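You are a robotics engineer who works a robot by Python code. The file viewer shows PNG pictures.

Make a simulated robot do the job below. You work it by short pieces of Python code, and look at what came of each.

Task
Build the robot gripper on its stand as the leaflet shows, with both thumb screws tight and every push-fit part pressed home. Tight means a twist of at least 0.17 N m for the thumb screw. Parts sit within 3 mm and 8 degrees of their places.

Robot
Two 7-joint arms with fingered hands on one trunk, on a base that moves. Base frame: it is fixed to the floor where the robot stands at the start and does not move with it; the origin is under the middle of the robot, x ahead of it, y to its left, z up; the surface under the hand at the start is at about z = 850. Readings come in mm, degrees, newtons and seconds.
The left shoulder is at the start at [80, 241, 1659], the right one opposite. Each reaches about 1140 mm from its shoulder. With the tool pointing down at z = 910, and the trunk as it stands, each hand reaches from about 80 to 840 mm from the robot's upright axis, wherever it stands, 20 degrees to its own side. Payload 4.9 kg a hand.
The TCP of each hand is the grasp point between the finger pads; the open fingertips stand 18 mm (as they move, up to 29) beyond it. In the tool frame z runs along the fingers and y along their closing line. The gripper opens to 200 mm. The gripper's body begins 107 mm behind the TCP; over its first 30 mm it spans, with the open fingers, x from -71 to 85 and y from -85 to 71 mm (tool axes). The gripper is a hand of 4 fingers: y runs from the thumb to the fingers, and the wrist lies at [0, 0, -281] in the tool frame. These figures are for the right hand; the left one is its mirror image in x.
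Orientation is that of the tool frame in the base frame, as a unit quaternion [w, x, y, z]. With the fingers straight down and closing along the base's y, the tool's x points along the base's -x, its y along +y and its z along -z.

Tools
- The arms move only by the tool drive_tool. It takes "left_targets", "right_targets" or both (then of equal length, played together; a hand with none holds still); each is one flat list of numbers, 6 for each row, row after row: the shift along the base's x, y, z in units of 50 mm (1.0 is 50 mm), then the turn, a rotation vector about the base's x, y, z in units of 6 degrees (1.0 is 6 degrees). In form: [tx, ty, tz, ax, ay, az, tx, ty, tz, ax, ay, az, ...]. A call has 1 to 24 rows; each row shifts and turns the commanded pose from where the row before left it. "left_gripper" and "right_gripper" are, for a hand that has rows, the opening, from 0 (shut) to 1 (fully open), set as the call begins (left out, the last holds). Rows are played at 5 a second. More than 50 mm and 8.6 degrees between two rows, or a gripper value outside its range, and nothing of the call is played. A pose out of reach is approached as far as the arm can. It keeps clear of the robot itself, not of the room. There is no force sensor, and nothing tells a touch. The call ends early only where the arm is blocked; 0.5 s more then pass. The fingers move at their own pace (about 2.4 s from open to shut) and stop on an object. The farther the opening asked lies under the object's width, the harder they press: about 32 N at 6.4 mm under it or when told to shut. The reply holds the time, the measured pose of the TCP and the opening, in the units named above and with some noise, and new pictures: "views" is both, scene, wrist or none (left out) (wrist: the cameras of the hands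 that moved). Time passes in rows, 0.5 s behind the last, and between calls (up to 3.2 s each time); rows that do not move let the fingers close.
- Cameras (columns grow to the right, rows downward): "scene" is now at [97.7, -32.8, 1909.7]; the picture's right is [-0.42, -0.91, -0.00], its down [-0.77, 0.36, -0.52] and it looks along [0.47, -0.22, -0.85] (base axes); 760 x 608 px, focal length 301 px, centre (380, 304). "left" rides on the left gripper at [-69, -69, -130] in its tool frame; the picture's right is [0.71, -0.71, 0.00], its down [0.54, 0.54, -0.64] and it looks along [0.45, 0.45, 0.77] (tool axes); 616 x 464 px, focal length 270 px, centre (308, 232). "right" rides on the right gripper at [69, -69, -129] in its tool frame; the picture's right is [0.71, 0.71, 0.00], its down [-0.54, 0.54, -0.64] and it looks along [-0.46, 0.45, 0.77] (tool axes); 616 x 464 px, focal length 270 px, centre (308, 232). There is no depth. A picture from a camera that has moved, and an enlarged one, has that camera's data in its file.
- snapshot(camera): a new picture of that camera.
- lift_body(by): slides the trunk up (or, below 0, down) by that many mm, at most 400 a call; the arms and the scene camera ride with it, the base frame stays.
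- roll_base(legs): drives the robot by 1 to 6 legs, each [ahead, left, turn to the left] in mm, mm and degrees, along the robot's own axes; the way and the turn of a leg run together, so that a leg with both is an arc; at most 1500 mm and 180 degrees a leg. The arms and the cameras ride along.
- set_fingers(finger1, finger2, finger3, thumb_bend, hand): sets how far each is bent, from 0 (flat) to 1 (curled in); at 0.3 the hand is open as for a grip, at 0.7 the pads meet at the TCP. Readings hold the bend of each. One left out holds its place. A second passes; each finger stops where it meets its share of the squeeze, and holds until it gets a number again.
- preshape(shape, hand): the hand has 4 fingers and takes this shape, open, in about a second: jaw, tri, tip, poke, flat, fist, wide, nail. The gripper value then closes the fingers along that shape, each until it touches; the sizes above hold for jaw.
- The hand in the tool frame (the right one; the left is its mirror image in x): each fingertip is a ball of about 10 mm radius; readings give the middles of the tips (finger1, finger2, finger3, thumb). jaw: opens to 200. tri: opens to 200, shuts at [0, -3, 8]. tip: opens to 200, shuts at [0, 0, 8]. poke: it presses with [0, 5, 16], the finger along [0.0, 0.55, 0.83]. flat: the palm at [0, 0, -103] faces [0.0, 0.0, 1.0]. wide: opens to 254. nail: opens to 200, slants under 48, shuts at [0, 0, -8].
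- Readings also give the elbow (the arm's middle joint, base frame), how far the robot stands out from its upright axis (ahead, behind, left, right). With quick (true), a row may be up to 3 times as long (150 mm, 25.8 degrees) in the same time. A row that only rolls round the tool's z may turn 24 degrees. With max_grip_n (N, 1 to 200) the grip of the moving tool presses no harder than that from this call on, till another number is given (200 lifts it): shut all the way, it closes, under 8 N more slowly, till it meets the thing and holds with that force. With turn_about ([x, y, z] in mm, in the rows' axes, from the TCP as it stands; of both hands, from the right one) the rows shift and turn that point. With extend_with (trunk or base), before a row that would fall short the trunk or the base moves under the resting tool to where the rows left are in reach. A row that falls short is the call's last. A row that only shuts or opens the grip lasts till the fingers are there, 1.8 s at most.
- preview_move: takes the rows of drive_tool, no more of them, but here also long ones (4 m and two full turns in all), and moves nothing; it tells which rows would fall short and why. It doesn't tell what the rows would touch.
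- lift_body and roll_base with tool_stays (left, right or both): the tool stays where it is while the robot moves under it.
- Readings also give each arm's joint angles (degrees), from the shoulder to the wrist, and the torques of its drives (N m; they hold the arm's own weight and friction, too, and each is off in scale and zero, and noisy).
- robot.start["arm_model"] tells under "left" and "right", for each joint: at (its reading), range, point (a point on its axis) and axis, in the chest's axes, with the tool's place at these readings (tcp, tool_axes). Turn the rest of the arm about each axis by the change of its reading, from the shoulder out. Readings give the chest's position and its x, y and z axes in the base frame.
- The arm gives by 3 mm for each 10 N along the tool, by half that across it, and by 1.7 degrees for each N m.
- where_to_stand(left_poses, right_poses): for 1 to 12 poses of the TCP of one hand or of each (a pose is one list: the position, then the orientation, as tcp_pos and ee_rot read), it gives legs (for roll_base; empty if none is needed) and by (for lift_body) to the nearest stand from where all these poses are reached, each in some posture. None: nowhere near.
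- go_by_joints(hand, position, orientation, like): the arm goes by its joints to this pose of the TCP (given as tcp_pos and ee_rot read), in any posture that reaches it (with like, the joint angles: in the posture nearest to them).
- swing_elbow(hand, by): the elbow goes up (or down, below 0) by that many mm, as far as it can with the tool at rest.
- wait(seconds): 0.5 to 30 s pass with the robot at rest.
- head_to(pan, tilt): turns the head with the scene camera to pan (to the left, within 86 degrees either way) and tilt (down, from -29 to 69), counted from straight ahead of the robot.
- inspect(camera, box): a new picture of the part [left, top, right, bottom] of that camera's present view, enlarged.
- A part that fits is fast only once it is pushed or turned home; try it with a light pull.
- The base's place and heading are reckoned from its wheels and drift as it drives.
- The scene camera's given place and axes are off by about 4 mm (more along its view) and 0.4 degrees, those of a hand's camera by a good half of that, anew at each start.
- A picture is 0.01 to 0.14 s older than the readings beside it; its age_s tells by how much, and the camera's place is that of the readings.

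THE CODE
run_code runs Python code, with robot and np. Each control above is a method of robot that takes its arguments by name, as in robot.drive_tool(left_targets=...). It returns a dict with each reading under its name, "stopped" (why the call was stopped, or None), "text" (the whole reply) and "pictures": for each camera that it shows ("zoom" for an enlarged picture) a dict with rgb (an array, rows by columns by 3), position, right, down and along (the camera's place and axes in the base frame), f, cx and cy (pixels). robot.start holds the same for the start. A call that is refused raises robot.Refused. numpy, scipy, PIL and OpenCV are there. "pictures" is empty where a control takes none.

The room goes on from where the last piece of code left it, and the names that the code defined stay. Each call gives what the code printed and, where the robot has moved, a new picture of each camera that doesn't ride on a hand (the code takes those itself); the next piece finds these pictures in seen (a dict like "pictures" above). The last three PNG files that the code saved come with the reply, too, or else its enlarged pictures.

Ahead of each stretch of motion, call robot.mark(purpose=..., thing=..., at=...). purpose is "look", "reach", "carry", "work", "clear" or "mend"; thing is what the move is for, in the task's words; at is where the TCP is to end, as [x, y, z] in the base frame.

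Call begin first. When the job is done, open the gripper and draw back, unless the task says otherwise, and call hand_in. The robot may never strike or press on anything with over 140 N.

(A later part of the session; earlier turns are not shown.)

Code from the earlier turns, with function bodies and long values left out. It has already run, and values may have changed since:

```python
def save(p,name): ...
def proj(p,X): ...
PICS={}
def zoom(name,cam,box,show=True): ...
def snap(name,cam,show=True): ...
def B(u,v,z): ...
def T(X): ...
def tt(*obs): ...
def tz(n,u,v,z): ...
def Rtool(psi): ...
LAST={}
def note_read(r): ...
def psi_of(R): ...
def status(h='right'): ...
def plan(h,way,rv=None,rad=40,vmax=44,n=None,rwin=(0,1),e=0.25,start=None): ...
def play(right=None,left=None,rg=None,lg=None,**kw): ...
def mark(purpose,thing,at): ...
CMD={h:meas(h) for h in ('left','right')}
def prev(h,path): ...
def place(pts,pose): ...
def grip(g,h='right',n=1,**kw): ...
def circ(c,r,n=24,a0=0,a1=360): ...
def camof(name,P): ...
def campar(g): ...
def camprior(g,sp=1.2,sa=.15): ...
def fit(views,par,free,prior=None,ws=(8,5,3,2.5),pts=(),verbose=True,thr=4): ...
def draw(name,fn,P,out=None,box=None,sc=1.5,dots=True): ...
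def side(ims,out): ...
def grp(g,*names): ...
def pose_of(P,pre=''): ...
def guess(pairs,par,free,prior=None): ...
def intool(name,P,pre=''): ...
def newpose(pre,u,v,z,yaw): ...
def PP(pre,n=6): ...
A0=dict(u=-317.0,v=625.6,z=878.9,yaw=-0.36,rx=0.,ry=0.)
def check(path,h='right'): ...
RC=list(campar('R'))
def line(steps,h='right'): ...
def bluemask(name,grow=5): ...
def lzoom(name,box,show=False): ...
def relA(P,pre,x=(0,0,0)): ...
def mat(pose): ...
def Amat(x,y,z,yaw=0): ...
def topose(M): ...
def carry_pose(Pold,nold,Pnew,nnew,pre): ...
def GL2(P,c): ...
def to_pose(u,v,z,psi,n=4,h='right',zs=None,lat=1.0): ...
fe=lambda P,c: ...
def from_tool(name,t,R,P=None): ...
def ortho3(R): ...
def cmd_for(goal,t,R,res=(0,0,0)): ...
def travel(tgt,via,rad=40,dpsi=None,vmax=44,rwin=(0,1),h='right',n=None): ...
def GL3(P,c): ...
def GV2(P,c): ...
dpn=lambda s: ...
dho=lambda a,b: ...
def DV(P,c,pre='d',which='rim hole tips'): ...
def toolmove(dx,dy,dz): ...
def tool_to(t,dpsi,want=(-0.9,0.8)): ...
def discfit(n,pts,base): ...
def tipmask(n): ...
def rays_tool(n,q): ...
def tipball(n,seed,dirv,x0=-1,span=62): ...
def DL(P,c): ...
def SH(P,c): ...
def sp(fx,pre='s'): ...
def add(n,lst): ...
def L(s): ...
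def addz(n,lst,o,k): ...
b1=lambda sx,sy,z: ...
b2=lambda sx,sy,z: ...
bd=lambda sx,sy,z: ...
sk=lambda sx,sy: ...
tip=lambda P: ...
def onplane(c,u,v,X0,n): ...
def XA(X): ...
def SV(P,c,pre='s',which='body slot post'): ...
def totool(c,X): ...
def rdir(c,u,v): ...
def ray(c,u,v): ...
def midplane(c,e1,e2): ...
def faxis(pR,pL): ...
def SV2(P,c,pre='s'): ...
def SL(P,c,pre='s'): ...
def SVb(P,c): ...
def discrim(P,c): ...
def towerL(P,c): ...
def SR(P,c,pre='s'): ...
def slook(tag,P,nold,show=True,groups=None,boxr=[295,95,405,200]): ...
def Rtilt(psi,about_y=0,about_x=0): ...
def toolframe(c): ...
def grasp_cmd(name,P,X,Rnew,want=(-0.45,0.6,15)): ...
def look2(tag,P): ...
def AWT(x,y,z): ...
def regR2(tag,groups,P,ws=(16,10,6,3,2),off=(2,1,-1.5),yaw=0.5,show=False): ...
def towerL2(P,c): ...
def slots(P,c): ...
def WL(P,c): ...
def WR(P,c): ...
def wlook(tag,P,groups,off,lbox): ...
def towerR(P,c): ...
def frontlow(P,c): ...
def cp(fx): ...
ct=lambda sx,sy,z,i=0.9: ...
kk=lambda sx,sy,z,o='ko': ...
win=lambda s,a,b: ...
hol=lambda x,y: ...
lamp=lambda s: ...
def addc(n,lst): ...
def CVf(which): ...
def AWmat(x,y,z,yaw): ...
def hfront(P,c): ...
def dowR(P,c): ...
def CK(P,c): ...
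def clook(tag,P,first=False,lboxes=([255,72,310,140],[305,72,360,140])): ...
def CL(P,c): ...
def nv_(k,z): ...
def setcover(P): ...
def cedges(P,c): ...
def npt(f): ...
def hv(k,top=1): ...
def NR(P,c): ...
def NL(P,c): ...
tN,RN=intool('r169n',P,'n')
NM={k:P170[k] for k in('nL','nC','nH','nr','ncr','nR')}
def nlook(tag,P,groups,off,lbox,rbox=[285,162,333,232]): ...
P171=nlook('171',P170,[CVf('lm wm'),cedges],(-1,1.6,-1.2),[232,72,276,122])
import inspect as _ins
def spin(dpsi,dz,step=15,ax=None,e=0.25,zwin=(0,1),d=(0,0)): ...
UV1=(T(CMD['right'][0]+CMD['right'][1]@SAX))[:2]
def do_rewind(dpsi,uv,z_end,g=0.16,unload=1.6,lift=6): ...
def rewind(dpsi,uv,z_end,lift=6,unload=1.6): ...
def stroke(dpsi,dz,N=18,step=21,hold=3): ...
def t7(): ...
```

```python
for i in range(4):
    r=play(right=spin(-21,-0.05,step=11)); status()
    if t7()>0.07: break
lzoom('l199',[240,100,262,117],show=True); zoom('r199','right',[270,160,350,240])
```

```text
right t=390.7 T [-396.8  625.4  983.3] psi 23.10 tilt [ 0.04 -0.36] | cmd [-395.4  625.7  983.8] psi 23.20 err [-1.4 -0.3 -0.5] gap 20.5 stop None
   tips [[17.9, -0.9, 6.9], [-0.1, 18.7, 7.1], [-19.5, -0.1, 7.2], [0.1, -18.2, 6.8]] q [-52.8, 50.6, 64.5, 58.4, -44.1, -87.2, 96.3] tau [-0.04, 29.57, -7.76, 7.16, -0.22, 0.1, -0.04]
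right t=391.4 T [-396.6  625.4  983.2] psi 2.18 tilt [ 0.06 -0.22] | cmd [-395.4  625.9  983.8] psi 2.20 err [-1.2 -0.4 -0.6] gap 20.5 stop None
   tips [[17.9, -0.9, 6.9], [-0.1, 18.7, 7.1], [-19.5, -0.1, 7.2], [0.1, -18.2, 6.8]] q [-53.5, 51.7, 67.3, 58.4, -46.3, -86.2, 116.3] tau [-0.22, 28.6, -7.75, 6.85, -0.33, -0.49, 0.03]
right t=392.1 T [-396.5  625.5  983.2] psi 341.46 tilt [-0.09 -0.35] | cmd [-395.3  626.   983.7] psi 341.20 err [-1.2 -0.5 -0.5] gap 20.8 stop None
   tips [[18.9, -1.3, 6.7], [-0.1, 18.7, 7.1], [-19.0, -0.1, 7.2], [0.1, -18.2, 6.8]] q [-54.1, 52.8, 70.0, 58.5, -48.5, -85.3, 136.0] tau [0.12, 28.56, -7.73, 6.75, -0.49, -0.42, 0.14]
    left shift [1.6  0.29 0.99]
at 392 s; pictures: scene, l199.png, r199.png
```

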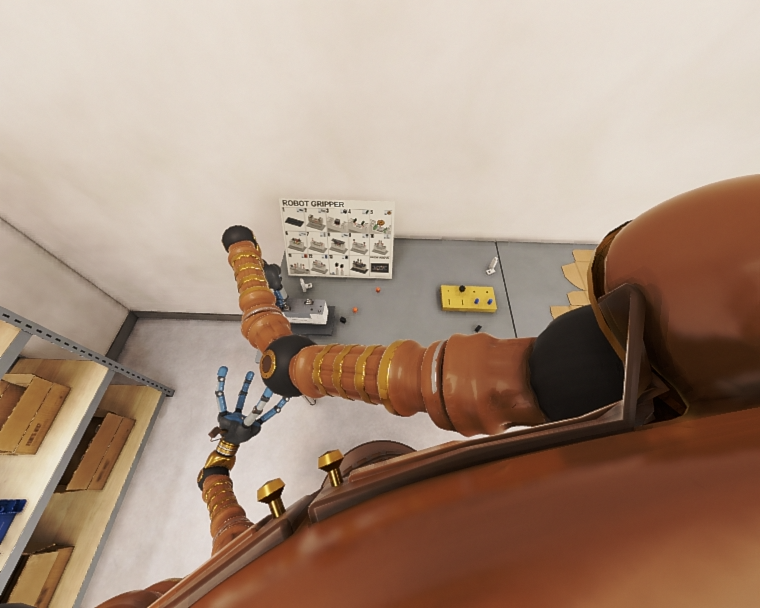

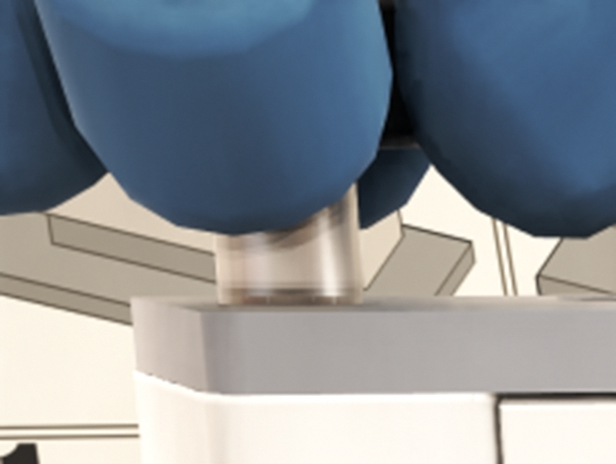

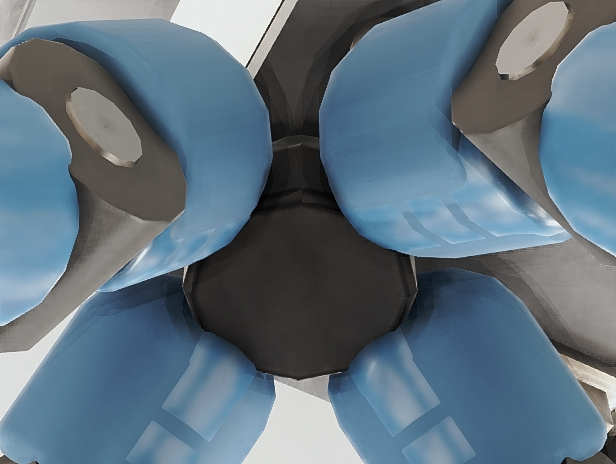

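```python
r=robot.snapshot(camera='right'); print([k for k in r.keys()][:8], r.get('right_joint torques'))
r=play(right=spin(-12,0,step=7)); status()
r=robot.snapshot(camera='right'); print(r.get('right_joint torques'))
lzoom('l200',[240,100,262,117],show=True); zoom('r200','right',[270,160,350,240])
```

```text
['stopped', 'text', 'taken', 'pictures'] None
right t=392.8 T [-396.5  625.3  983.3] psi 329.10 tilt [-0.12 -0.23] | cmd [-395.2  626.   983.7] psi 329.20 err [-1.2 -0.7 -0.4] gap 20.5 stop None
   tips [[19.4, -1.3, 6.9], [1.2, 19.1, 7.3], [-19.0, -0.1, 7.2], [0.1, -18.2, 6.8]] q [-54.5, 53.4, 71.6, 58.8, -49.6, -84.6, 147.7] tau [-0.38, 28.9, -7.8, 6.13, -0.21, -0.63, 0.15]
None
    left shift [0.7  0.6  0.99]
at 393 s; pictures: scene, l200.png, r200.png
```

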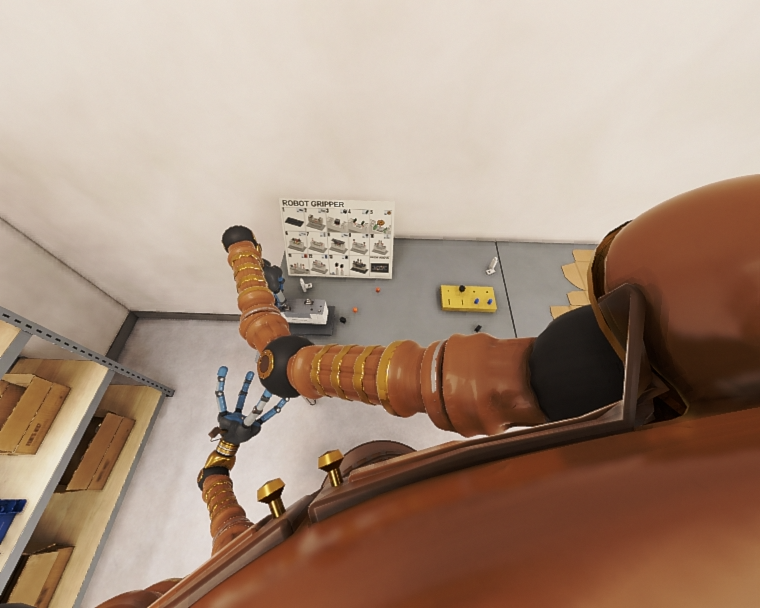

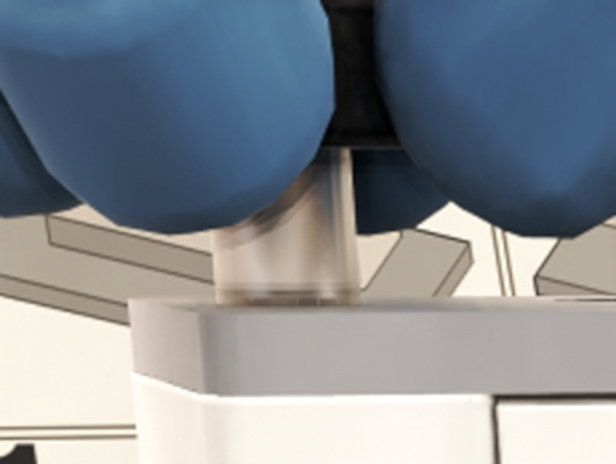

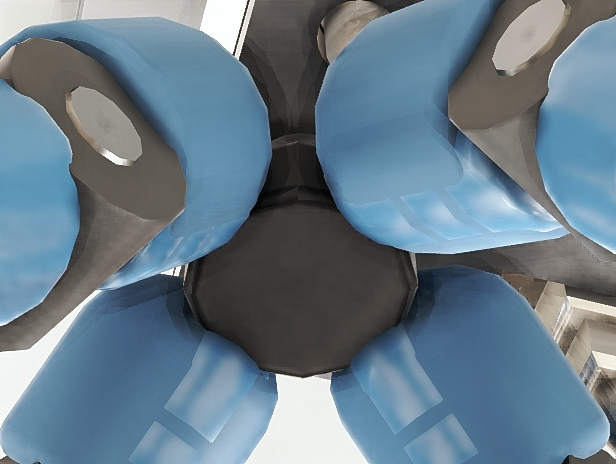

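```python
r=play(right=spin(-15,0,step=8.4)); status(); tt7=[t7()]
for i in range(2):
    r=robot.wait(seconds=0.5); note_read(r); tt7.append(r['right_joint torques'][6])
print(tt7)
lzoom('l201',[240,100,262,117],show=True); zoom('r201','right',[270,160,350,240])
```

```text
right t=393.8 T [-396.5  625.3  983.2] psi 314.50 tilt [0. 0.] | cmd [-395.1  626.   983.7] psi 314.20 err [-1.4 -0.7 -0.5] gap 20.4 stop None
   tips [[19.0, -1.3, 7.0], [1.2, 19.1, 7.3], [-19.0, -0.1, 7.2], [0.1, -18.2, 6.8]] q [-55.1, 54.8, 74.7, 58.6, -52.5, -83.2, 161.5] tau [0.3, 28.28, -8.14, 6.06, -0.39, -0.6, 0.34]
[0.34, 0.27, 0.27]
    left shift [1.27 0.32 0.99]
at 395 s; pictures: scene, l201.png, r201.png
```

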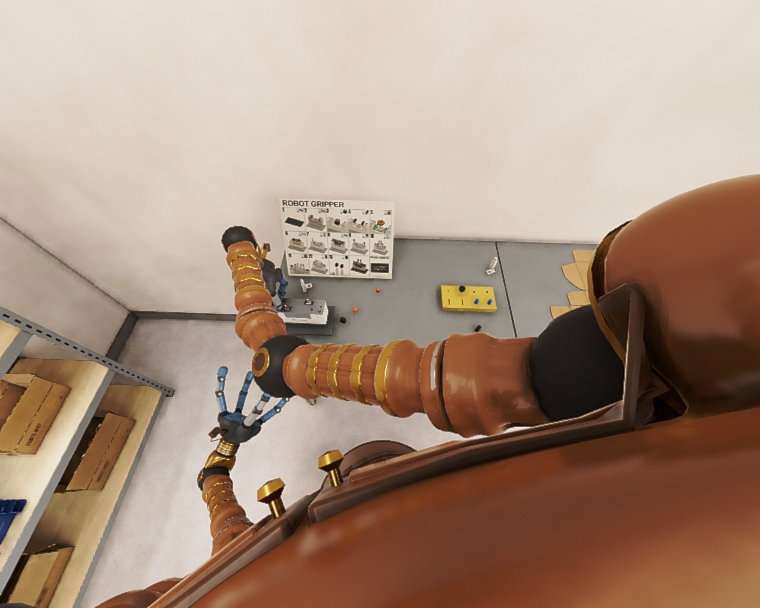

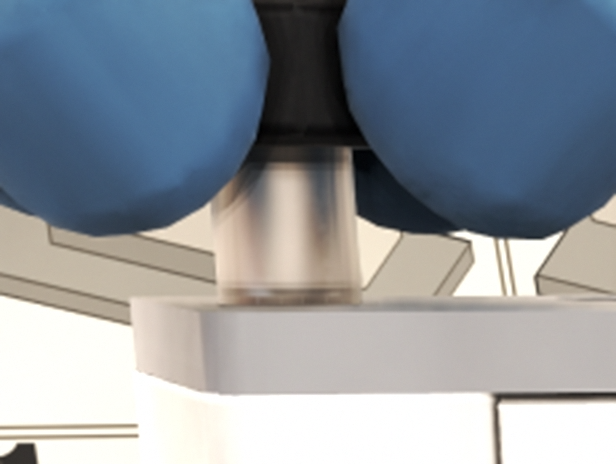

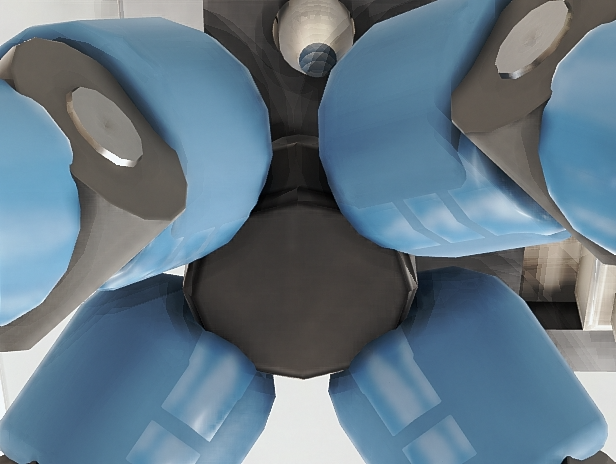

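```python
print(type(NM),type(NR),type(NL)); print(NR if not callable(NR) else NR); print(NL); print(tN,RN)
print([k for k in PICS.keys() if k[1:4].isdigit() and int(k[1:4])>=164])
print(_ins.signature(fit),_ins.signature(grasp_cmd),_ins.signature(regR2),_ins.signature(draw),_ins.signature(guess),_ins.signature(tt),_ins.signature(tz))
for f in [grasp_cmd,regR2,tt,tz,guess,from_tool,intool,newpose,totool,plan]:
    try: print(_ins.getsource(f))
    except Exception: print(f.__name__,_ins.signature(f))
c=CMD['right']; pre=line([(0,0,0.3),(0,0,2)]); CMD['right']=pre[-1]
path=pre+travel((B(275.1,756.8,926),Rtool(135)),via=[(-395,626,1014),(-200,660,1010),(0,700,985),(260,754,965)],rad=25,dpsi=181,rwin=(0.12,0.92)); CMD['right']=c
check(path); print(np.array([np.r_[T(p),psi_of(R)] for p,R in path]).round(0))
```

```text
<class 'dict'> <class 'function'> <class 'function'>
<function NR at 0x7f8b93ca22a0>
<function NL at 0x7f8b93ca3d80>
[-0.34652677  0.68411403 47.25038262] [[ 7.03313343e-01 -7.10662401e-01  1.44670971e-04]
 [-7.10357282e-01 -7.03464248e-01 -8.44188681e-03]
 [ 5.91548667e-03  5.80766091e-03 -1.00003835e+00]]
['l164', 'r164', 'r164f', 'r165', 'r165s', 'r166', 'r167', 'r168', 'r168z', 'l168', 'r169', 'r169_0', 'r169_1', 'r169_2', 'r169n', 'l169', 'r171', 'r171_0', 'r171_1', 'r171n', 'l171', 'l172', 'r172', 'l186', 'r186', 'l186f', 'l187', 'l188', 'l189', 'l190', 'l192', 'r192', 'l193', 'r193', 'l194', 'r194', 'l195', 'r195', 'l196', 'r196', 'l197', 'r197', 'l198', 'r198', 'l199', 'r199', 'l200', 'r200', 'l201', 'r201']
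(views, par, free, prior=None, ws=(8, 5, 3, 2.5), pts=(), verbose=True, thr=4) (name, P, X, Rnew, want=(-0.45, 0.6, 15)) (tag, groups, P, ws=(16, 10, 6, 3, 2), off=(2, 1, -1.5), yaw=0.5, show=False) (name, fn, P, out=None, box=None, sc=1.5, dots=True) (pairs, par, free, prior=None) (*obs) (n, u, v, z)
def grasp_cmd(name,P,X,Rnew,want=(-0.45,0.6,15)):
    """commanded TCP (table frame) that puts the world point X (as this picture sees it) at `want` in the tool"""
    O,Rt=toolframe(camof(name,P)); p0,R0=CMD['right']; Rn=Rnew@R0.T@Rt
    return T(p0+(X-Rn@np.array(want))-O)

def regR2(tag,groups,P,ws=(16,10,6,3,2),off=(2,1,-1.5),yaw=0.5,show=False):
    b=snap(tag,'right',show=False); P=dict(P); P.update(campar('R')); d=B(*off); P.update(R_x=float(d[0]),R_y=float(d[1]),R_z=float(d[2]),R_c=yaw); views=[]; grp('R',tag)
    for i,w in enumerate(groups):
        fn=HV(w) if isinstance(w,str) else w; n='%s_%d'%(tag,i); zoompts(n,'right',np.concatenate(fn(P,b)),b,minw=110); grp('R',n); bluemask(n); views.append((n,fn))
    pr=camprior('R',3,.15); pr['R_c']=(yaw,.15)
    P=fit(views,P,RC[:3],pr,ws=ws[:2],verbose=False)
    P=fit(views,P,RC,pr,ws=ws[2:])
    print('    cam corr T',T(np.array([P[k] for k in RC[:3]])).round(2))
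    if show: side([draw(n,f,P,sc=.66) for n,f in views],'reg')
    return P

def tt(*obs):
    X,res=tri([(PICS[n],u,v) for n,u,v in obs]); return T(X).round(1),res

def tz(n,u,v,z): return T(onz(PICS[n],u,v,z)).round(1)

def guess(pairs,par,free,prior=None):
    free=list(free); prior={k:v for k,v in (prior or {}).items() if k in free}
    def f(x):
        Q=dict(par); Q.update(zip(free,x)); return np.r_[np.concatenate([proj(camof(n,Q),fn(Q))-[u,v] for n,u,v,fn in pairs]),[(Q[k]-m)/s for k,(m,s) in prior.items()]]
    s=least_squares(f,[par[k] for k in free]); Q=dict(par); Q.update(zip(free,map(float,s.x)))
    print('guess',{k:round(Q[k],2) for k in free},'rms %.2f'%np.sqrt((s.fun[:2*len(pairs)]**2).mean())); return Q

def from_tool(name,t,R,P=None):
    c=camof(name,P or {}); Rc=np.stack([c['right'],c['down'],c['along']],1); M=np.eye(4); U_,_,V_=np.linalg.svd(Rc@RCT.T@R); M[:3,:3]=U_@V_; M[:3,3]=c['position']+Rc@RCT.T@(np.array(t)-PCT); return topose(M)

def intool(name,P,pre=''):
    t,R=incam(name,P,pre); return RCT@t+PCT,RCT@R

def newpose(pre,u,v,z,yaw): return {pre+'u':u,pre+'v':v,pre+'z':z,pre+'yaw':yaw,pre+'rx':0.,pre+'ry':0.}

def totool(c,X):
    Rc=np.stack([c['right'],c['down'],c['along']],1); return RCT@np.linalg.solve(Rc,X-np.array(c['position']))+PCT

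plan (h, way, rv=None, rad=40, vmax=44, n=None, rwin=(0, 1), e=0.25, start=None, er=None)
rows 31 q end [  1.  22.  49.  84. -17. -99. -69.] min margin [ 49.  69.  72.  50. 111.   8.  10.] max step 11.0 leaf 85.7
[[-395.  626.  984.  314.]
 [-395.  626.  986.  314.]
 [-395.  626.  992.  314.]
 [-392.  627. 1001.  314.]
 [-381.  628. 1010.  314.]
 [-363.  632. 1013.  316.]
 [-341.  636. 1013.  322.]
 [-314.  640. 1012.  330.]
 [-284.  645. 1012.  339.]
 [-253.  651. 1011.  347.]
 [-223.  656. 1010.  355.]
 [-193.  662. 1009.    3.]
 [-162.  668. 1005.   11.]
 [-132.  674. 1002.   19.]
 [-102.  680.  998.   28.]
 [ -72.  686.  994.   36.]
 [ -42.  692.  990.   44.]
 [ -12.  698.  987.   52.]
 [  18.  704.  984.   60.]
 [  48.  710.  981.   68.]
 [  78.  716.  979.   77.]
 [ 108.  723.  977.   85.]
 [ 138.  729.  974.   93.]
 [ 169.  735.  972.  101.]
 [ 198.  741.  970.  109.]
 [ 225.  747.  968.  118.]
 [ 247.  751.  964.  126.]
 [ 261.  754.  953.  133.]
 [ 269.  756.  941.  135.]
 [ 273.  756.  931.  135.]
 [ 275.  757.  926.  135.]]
at 395 s; pictures: none, as the robot has not moved
```

```python
pre=line([(0,0,0.3),(0,0,2),(0,0,7,3),(0,0,11,8),(2,0,7,8.4)]); c=CMD['right']; CMD['right']=pre[-1]
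dp=(135-psi_of(pre[-1][1]))%360
path=plan('right',[B(*w) for w in [(-200,660,1010),(0,700,985),(258,754,965),(275.1,756.8,926)]],[0,0,dp],rad=25,vmax=46,n=24,e=0.2,er=0.12,rwin=(0,0.96)); CMD['right']=c
check(pre+path); a=np.array([np.r_[T(p),psi_of(R)] for p,R in path]); print(a[-5:].round(0), np.linalg.norm(np.diff(a[:,:3],axis=0),axis=1).max(), ((np.diff(a[:,3])+180)%360-180).max())
if len(path)<=24:
    mark('clear','thumb screw',(-393,626,1011)); play(right=pre,rg=0.16); status()
    mark('reach','thumb screw',(275.1,756.8,926)); play(right=path,rg=0.2); status()
    zoom('r202','right',[262,150,362,250]); lzoom('l202',[225,62,345,152],show=True)
```

```text
rows 29 q end [  0.  23.  50.  84. -18. -99. -69.] min margin [ 50.  69.  72.  50. 111.   8.  10.] max step 11.0 leaf 104.2
[[222. 746. 968. 120.]
 [249. 752. 962. 127.]
 [265. 755. 946. 133.]
 [272. 756. 933. 135.]
 [275. 757. 926. 135.]] 34.65582106418757 7.7228971670691635
right t=396.9 T [-394.3  624.9 1010.7] psi 333.77 tilt [0.11 0.12] | cmd [-393.1  626.  1011. ] psi 333.60 err [-1.1 -1.1 -0.3] gap 31.4 stop None
   tips [[26.1, 0.5, 7.3], [-0.3, 24.6, 7.8], [-26.0, -1.0, 8.2], [0.2, -26.0, 8.4]] q [-55.8, 54.1, 71.1, 62.2, -50.2, -87.4, 142.2] tau [0.41, 31.02, -10.35, 7.06, -0.21, -0.14, 0.01]
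right t=402.8 T [273.5 758.  926.4] psi 134.98 tilt [0. 0.] | cmd [275.1 756.8 926. ] psi 135.00 err [-1.6  1.2  0.4] gap 39.1 stop None
   tips [[29.0, 0.2, 7.4], [-0.3, 28.5, 8.4], [-29.4, 0.1, 8.0], [0.0, -29.9, 7.5]] q [0.2, 22.7, 50.4, 83.9, -17.4, -98.5, -69.0] tau [-0.27, 19.79, -4.24, 11.05, -0.17, -0.11, 0.0]
    left shift [-3.26  1.14  0.98]
at 403 s; pictures: scene, r202.png, l202.png
```

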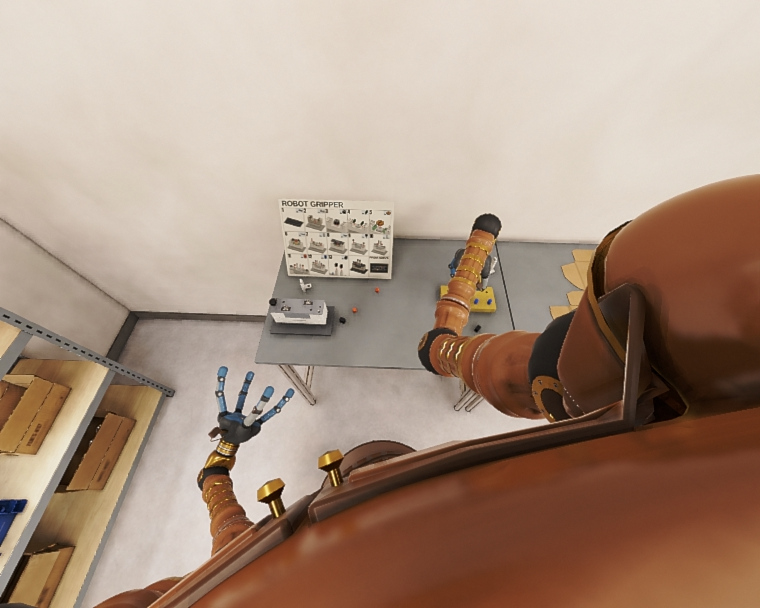

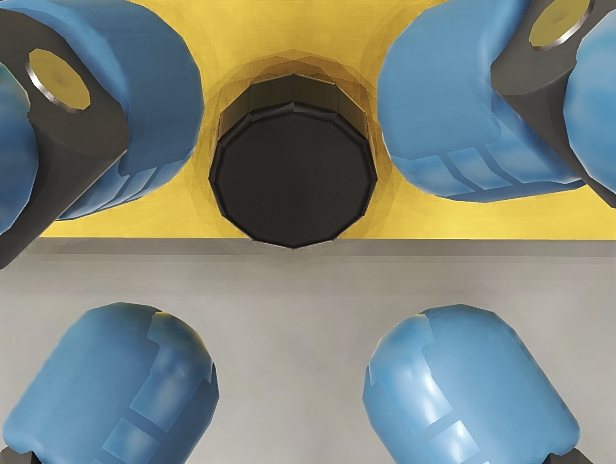

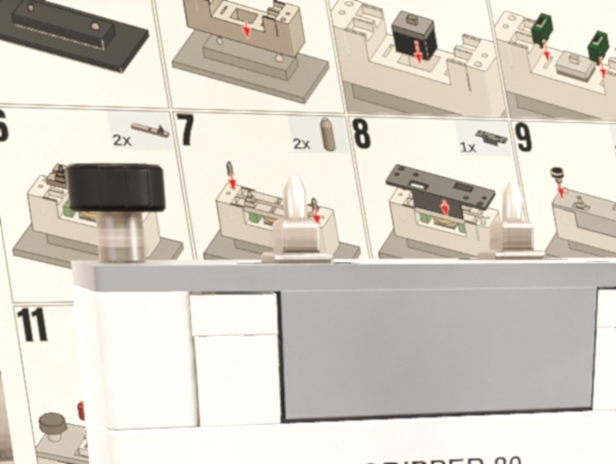

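```python
c=PICS['r202']; pts=[(293,247),(209,178),(377,178),(293,103)]
X=np.array([tz('r202',u,v,894) for u,v in pts]); print(X, X.mean(0))
Xc=B(X[[1,2],0].mean(),X[[0,3],1].mean(),894); print('in tool',totool(c,Xc).round(2), 'dia',np.linalg.norm(X[1]-X[2]),np.linalg.norm(X[0]-X[3]))
print(grasp_cmd('r202',{},Xc,Rtool(135),want=(-0.4,0.55,8.0)))
im=PICS['r165']; print(im['f'],im['cx'],im['cy'],T(np.array(im['position'])), c['f'],c['cx'],c['cy'],T(np.array(c['position']))); save(im,'r165.png')
```

```text
[[272.6 767.6 894. ]
 [285.  755.4 894. ]
 [260.4 755.5 894. ]
 [272.7 743.4 894. ]] [272.675 755.475 894.   ]
in tool [ 0.46 -0.77 32.46] dia 24.600203251192887 24.200206610688312
[275.41373557 755.23897925 901.57962593]
270.4 308.0 232.0 [ 223.44845347  657.9564337  1052.2       ] 1254.5 289.4 380.5 [ 273.20695491  660.30196864 1054.1       ]
at 403 s; pictures: r165.png
```

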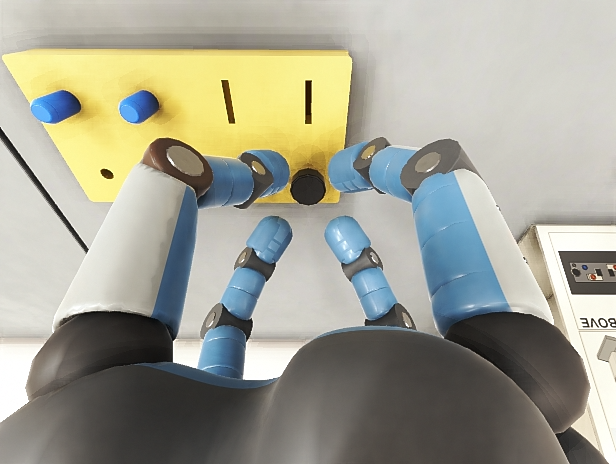

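```python
mark('reach','thumb screw',(275.3,755.7,902.3))
play(right=to_pose(275.3,755.7,902.3,135,n=5,lat=0.6)); status()
zoom('r203','right',[270,160,350,240])
grip(0,n=3,max_grip_n=18); status()
zoom('r203b','right',[270,160,350,240])
```

```text
right t=404.1 T [274.2 756.8 902. ] psi 134.98 tilt [-0.02 -0.11] | cmd [275.3 755.7 902.3] psi 135.00 err [-1.1  1.1 -0.3] gap 39.1 stop None
   tips [[29.0, 0.2, 7.4], [-0.3, 28.5, 8.4], [-29.4, 0.1, 8.0], [0.0, -29.9, 7.5]] q [0.6, 22.2, 50.3, 81.0, -16.9, -95.4, -68.4] tau [-0.12, 19.65, -3.91, 11.59, -0.14, -0.14, 0.0]
right t=405.7 T [274.3 756.7 902.1] psi 134.98 tilt [0. 0.] | cmd [275.3 755.7 902.3] psi 135.00 err [-1.   1.  -0.2] gap 18.6 stop None
   tips [[18.0, 0.2, 7.4], [0.4, 20.4, 7.8], [-19.1, 0.1, 8.3], [0.4, -17.2, 8.1]] q [0.6, 22.2, 50.4, 81.1, -16.9, -95.4, -68.4] tau [-0.07, 19.81, -4.05, 11.5, -0.21, -0.17, -0.01]
at 406 s; pictures: scene, r203.png, r203b.png
```

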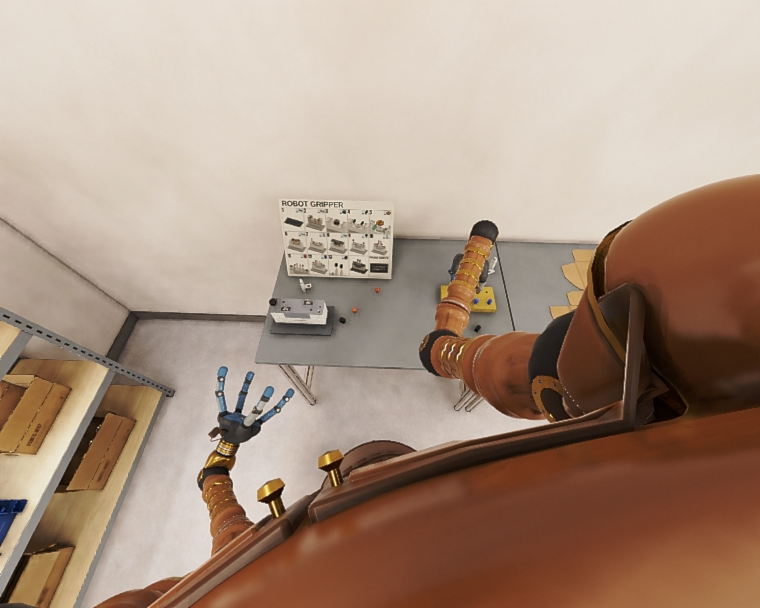

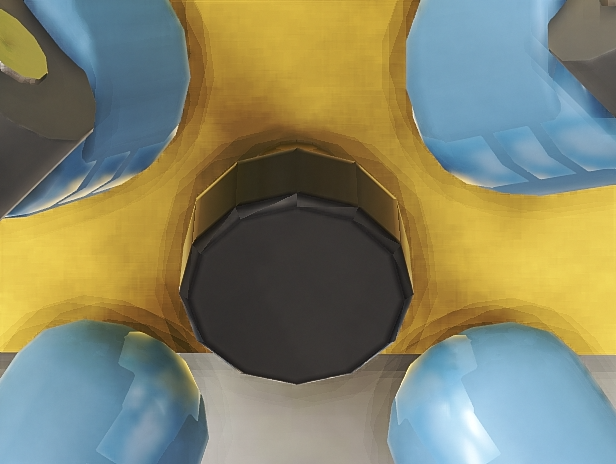

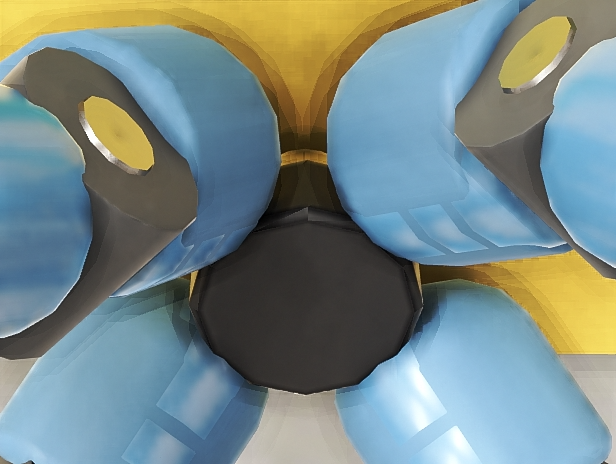

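```python
print(AWT(79,0,74.5)-AWT(-79,0,74.5))
pre=line([(0,0,3),(0,0,7),(0,0,10),(0,0,12)]); c=CMD['right']; CMD['right']=pre[-1]
path=plan('right',[B(*w) for w in [(270,755,955),(0,690,980),(-170,640,1008),(-228,625,1011),(-236.7,623.7,1005.5)]],[0,0,90],rad=25,vmax=46,n=20,e=0.2,er=0.15,rwin=(0,0.9)); CMD['right']=c
check(pre+path); a=np.array([np.r_[T(p),psi_of(R)] for p,R in path]); print(a.round(0)[[0,1,2,3,-6,-5,-4,-3,-2,-1]], np.linalg.norm(np.diff(a[:,:3],axis=0),axis=1).max()); print(prev('right',pre+path))
```

```text
[157.98220203  -2.37146434   0.        ]
rows 24 q end [ -32.   23.   22.   88.   -9. -109.  -99.] min margin [ 75.  80.  97.  49. 147.   4.  71.] max step 2.9 leaf 48.4
[[ 272.  755.  941.  137.]
 [ 261.  753.  952.  141.]
 [ 238.  747.  958.  146.]
 [ 208.  740.  961.  152.]
 [-131.  652. 1002.  214.]
 [-161.  643. 1006.  219.]
 [-191.  635. 1009.  223.]
 [-214.  629. 1010.  225.]
 [-230.  625. 1008.  225.]
 [-237.  624. 1006.  225.]] 32.085866966687696
every row is in reach
at 406 s; pictures: scene
```

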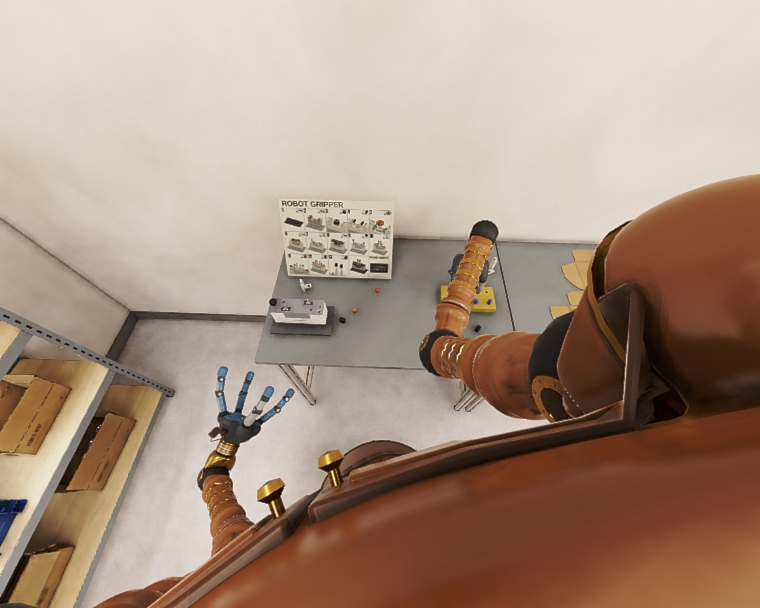

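```python
mark('carry','thumb screw',(-236.7,623.7,1005.5))
play(right=pre+path); status()
snap('r205','right'); zoom('r205n','right',[270,150,350,240]); lzoom('l205',[335,65,385,125],show=True)
```

```text
right t=411.8 T [-237.1  622.8 1006.5] psi 224.95 tilt [-0.07  0.09] | cmd [-236.7  623.7 1005.5] psi 225.00 err [-0.4 -0.9  1. ] gap 19.5 stop None
   tips [[18.0, 0.2, 7.4], [-0.4, 19.5, 6.9], [-19.4, 0.1, 6.8], [0.4, -17.2, 8.1]] q [-32.2, 22.3, 21.5, 88.7, -8.4, -109.1, -98.5] tau [0.42, 23.97, -1.57, 11.54, -0.31, -0.23, -0.06]
    left shift [0.8  0.56 0.99]
at 412 s; pictures: scene, r205.png, r205n.png, l205.png
```

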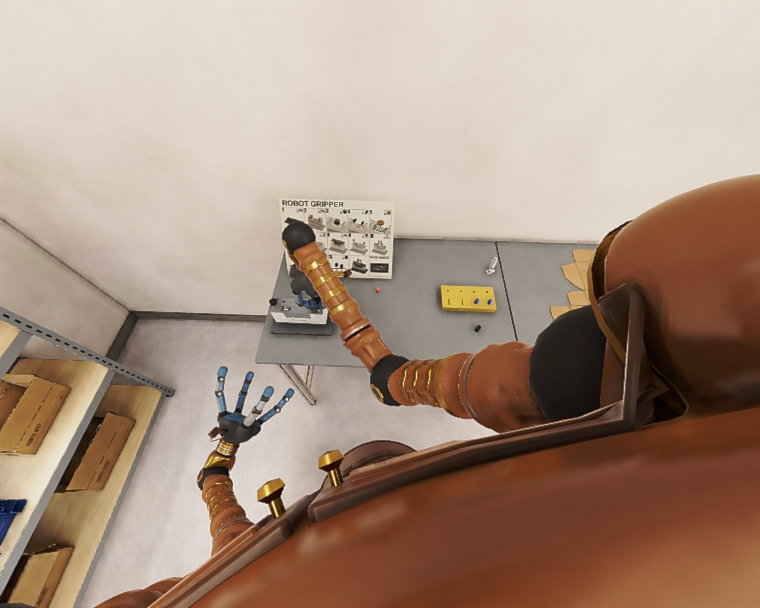

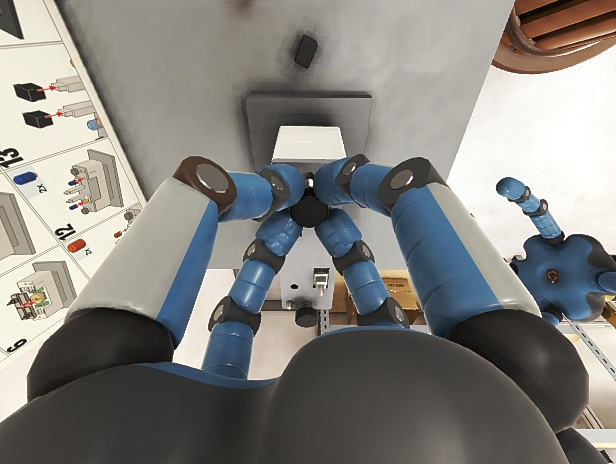

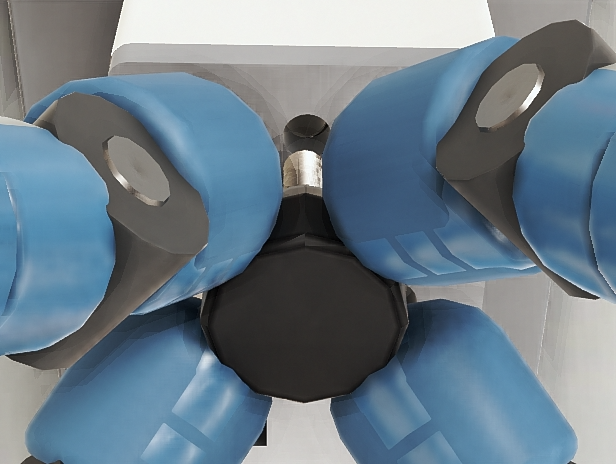

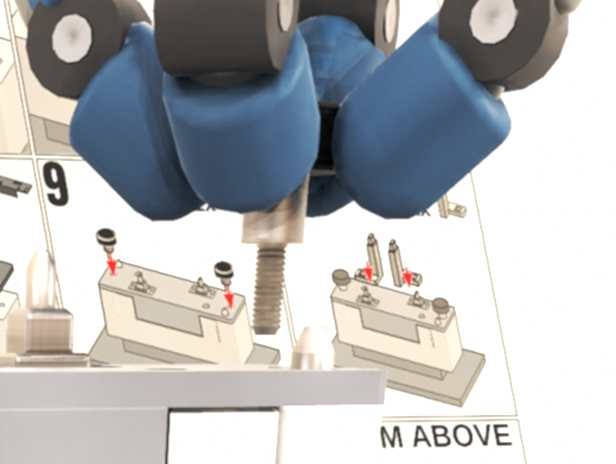

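```python
P=dict(P171); P.update(campar('R')); grp('R','r205'); grp('R','r205n'); P['R_c']=0.55
P=guess([('r205n',307,133,lambda Q: place((79,0,Q['ct']),pose_of(Q,'c'))),('r205',295,287,lambda Q: place((-50,13.54,Q['ct']),pose_of(Q,'c')))],P,RC[:3],camprior('R',3,.15))
off=T(np.array([P[k] for k in RC[:3]])); print(off)
P=regR2('r206',[CVf('sp ep'),CVf('lm')],P,off=off,yaw=.55,ws=(10,6,4,3,2),show=False)
zoom('r206n','right',[285,162,333,232],show=False); grp('R','r206n'); bluemask('r206n',3); bluemask('l205',3)
P.update(zip(PP('n'),from_tool('r206n',tN,RN,P))); print('pred',relA(P,'n'))
P=fit([('r206n',NR),('l205',NL)],P,['nu','nv','nrx','nry'],prior={'nrx':(P['nrx'],3),'nry':(P['nry'],3)},ws=(10,6,4,3)); print('fit',relA(P,'n'),relA(P,'n',(0,0,39)))
side([draw('r206n',NR,P,sc=1),draw('l205',NL,P,sc=1)],'a206'); side([draw('r206_0',CVf('sp ep'),P,sc=1),draw('r206_1',CVf('lm'),P,sc=1)],'b206'); P206=P
```

```text
guess {'R_x': 3.42, 'R_y': -0.02, 'R_z': -0.86} rms 0.30
[-1.53612887  3.05158705 -0.86381916]
R_x=3.29(0.44), R_y=-0.73(0.30), R_z=-0.77(0.73), R_a=-0.00(0.14), R_b=-0.03(0.14), R_c=0.68(0.05)
    ['r206_0 18/44 med 0.42', 'r206_1 16/16 med 0.23']
    cam corr T [-0.84  3.26 -0.77]
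pred [79.22  0.47 79.65]
nu=-238.17(0.13), nv=625.80(0.08), nrx=0.49(0.27), nry=-0.51(0.63)
    ['r206n 4/24 med 0.25', 'l205 22/28 med 0.36']
fit [78.83  0.7  79.65] [ 78.49   0.36 118.65]
at 412 s; pictures: a206.png, b206.png
```

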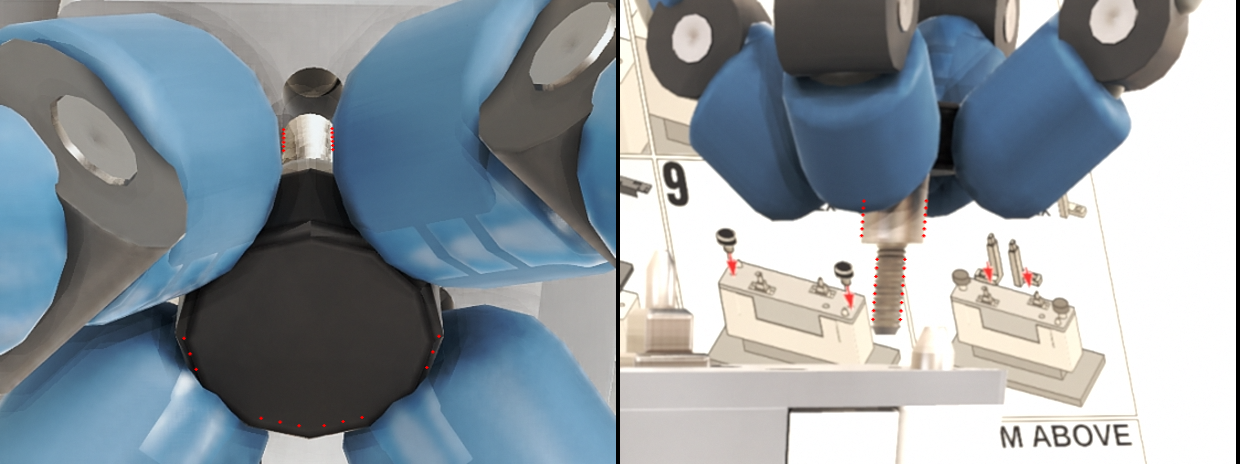

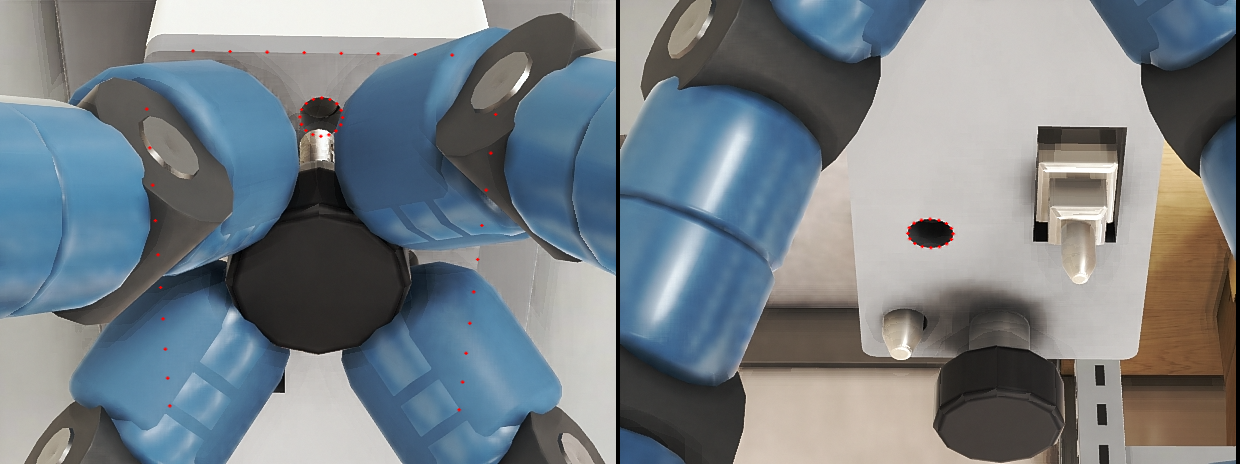

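```python
mark('work','thumb screw',(-236.6,623.1,987.5))
play(right=line([(0.1,-0.4,-1.6),(0,-0.2,-1.6),(0,0,-0.9)])); status()
zoom('r207n','right',[285,162,333,232]); lzoom('l207',[335,65,385,125],show=False); grp('R','r207n'); bluemask('r207n',3); bluemask('l207',3)
P=dict(P206); P['nz']-=4.1
P=fit([('l207',NL)],P,['nu'],ws=(6,4,3)); print('fit',relA(P,'n')); side([draw('l207',NL,P,sc=1)],'a207')
```

```text
right t=412.6 T [-238.1  623.7 1001.8] psi 224.95 tilt [-0.07  0.09] | cmd [-236.6  623.1 1001.4] psi 225.00 err [-1.5  0.6  0.4] gap 19.5 stop None
   tips [[18.0, 0.2, 7.4], [-0.4, 19.5, 6.9], [-19.4, 0.1, 6.8], [0.4, -17.2, 8.1]] q [-32.2, 22.2, 21.4, 88.3, -8.3, -108.7, -98.3] tau [-0.18, 23.19, -1.62, 11.62, -0.16, -0.08, 0.0]
    left shift [0.85 0.27 0.99]
nu=-238.47(0.05)
    ['l207 24/28 med 0.23']
fit [78.53  0.7  75.55]
at 413 s; pictures: scene, r207n.png, a207.png
```

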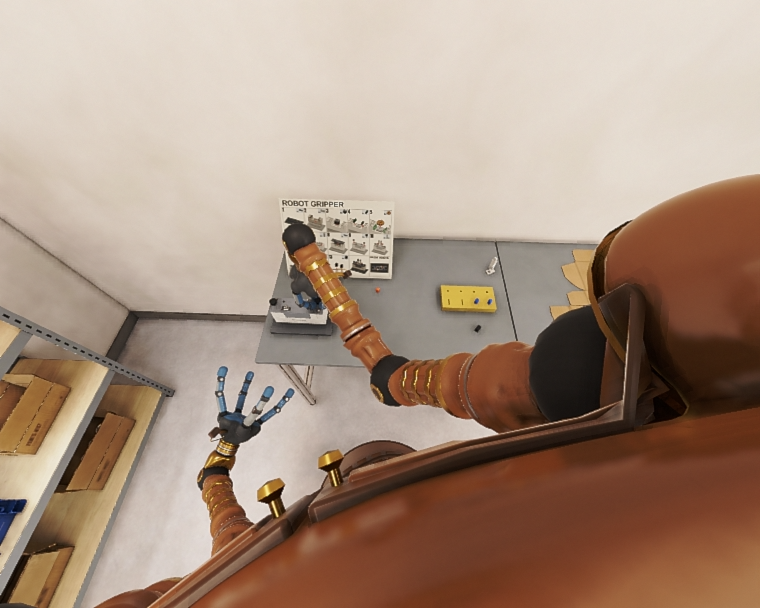

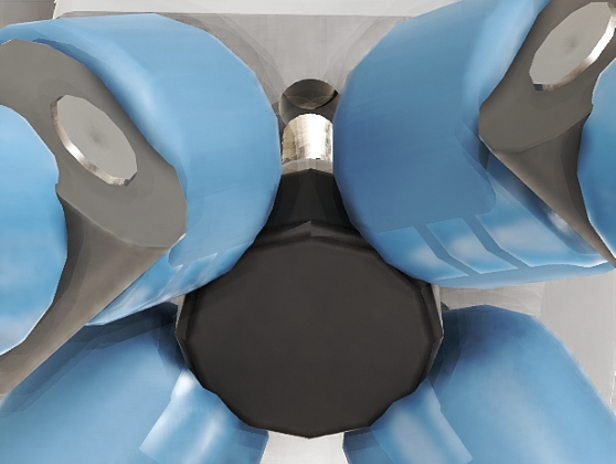

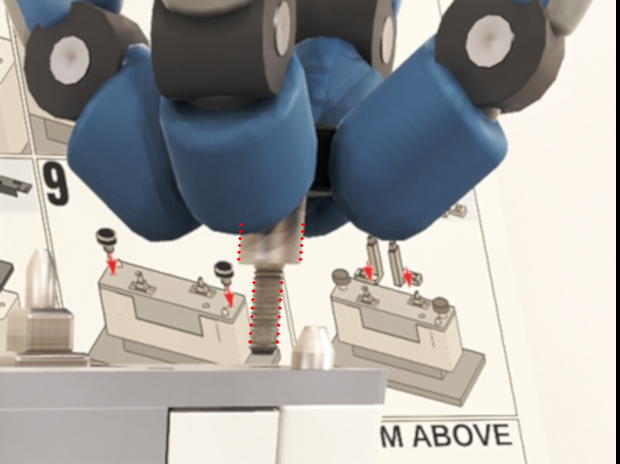

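```python
P=regR2('r208',[CVf('sp ep'),CVf('lm')],P206,off=(-0.84,3.26,-0.77),yaw=.6,ws=(10,6,4,3,2))
zoom('r208n','right',[295,165,323,200],show=False); grp('R','r208n'); bluemask('r208n',3)
lzoom('l208',[345,90,372,120])
P['nz']=P206['nz']-3.7; P['nv']-=0.6; P['nu']-=0.5
def NT(P,c):
    ps=pose_of(P,'n'); return [place(circ((0,0,0),P['nr'],20),ps),place(circ((0,0,P['nL']),P['ncr'],20),ps)]+CVf('sp')(P,c)
print(relA(P,'n')); side([draw('r208n',NT,P,sc=1),draw('l208',NT,P,sc=1)],'a208')
```

```text
R_x=3.15(0.44), R_y=-0.87(0.30), R_z=0.62(0.80), R_a=-0.00(0.14), R_b=-0.02(0.15), R_c=0.61(0.06)
    ['r208_0 12/44 med 0.50', 'r208_1 16/16 med 0.03']
    cam corr T [-0.65  3.2   0.62]
    left shift [0.82 0.26 0.99]
[78.33  0.09 75.95]
at 413 s; pictures: a208.png
```

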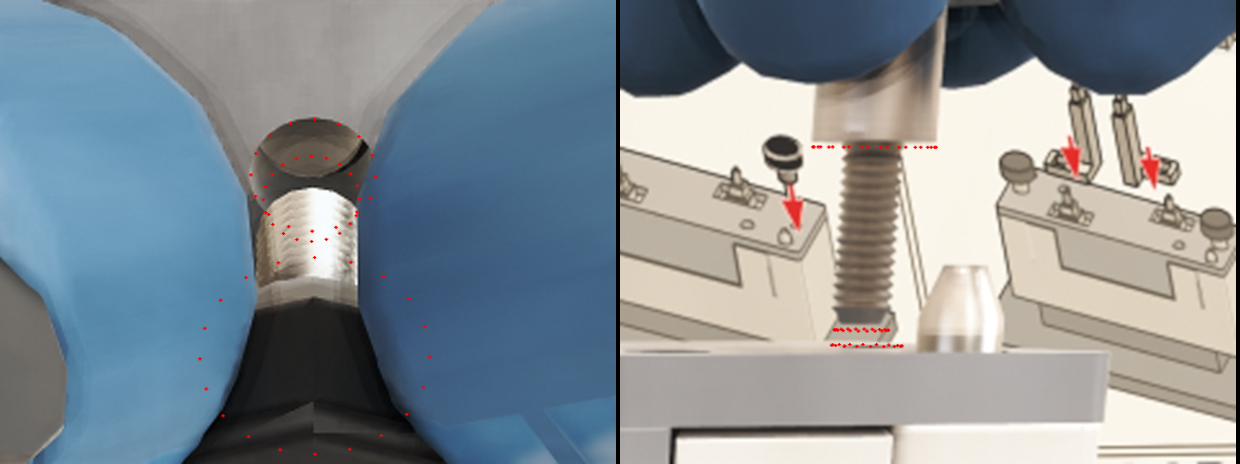

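```python
c=camof('l208',P); 
for x in [(78,-19,75.5),(78-4,-19,75.5),(78+4,-19,75.5),(79,0,74.5),(79,0,76.6),(78,0,76.6),(90,-28,74.5)]:
    print(x,proj(c,place(x,pose_of(A0))).round(1))
im=PICS['l208']['rgb'].astype(float).mean(2)
print(np.round(im[345,290:390:2]).astype(int)); print(np.round(im[316,205:285:2]).astype(int))
```

```text
(78, -19, 75.5) [336.1 340.9]
(74, -19, 75.5) [298.7 341. ]
(82, -19, 75.5) [373.3 340.8]
(79, 0, 74.5) [246.7 346.2]
(79, 0, 76.6) [248.4 322.8]
(78, 0, 76.6) [239.4 322.8]
(90, -28, 74.5) [496.5 355.3]
[213 213 212 190 166 151 142 136 130 125 121 118 123 141 170 196 211 214
 212 206 194 178 159 145 140 144 153 168 186 198 198 187 174 171 175 197
 229 250 255 255 255 254 237 217 212 205 165 133 125 126]
[217 217 217 217 222 207 142  97  84  84  86  85  87  86  88  89  88  89
  92  92  93  94  95  96  98  98 100  99 102 126 157 180 174 144 124 179
 243 245 242 243]
at 413 s; pictures: none, as the robot has not moved
```

```python
play(right=line([(0.6,0,-0.4),(0.5,0,-0.8)])); status()
zoom('r209n','right',[295,165,323,200],show=False); lzoom('l209',[345,90,372,120]); side([draw('r209n',lambda P,c:[],P,sc=1) if 0 else draw('r209n',CVf('sp'),P,sc=1),draw('l209',CVf('sp'),P,sc=1)],'a209')
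```

```text
right t=413.3 T [-236.8  623.7  999.8] psi 224.95 tilt [-0.07  0.09] | cmd [-235.5  623.1 1000.2] psi 225.00 err [-1.3  0.6 -0.4] gap 19.5 stop None
   tips [[18.0, 0.2, 7.4], [-0.4, 19.5, 6.9], [-19.4, 0.1, 6.8], [0.4, -17.2, 8.1]] q [-32.2, 22.0, 21.5, 88.3, -8.3, -108.5, -98.4] tau [0.19, 23.44, -1.35, 11.38, -0.14, -0.1, -0.07]
    left shift [0.68 0.3  0.99]
at 413 s; pictures: scene, a209.png
```

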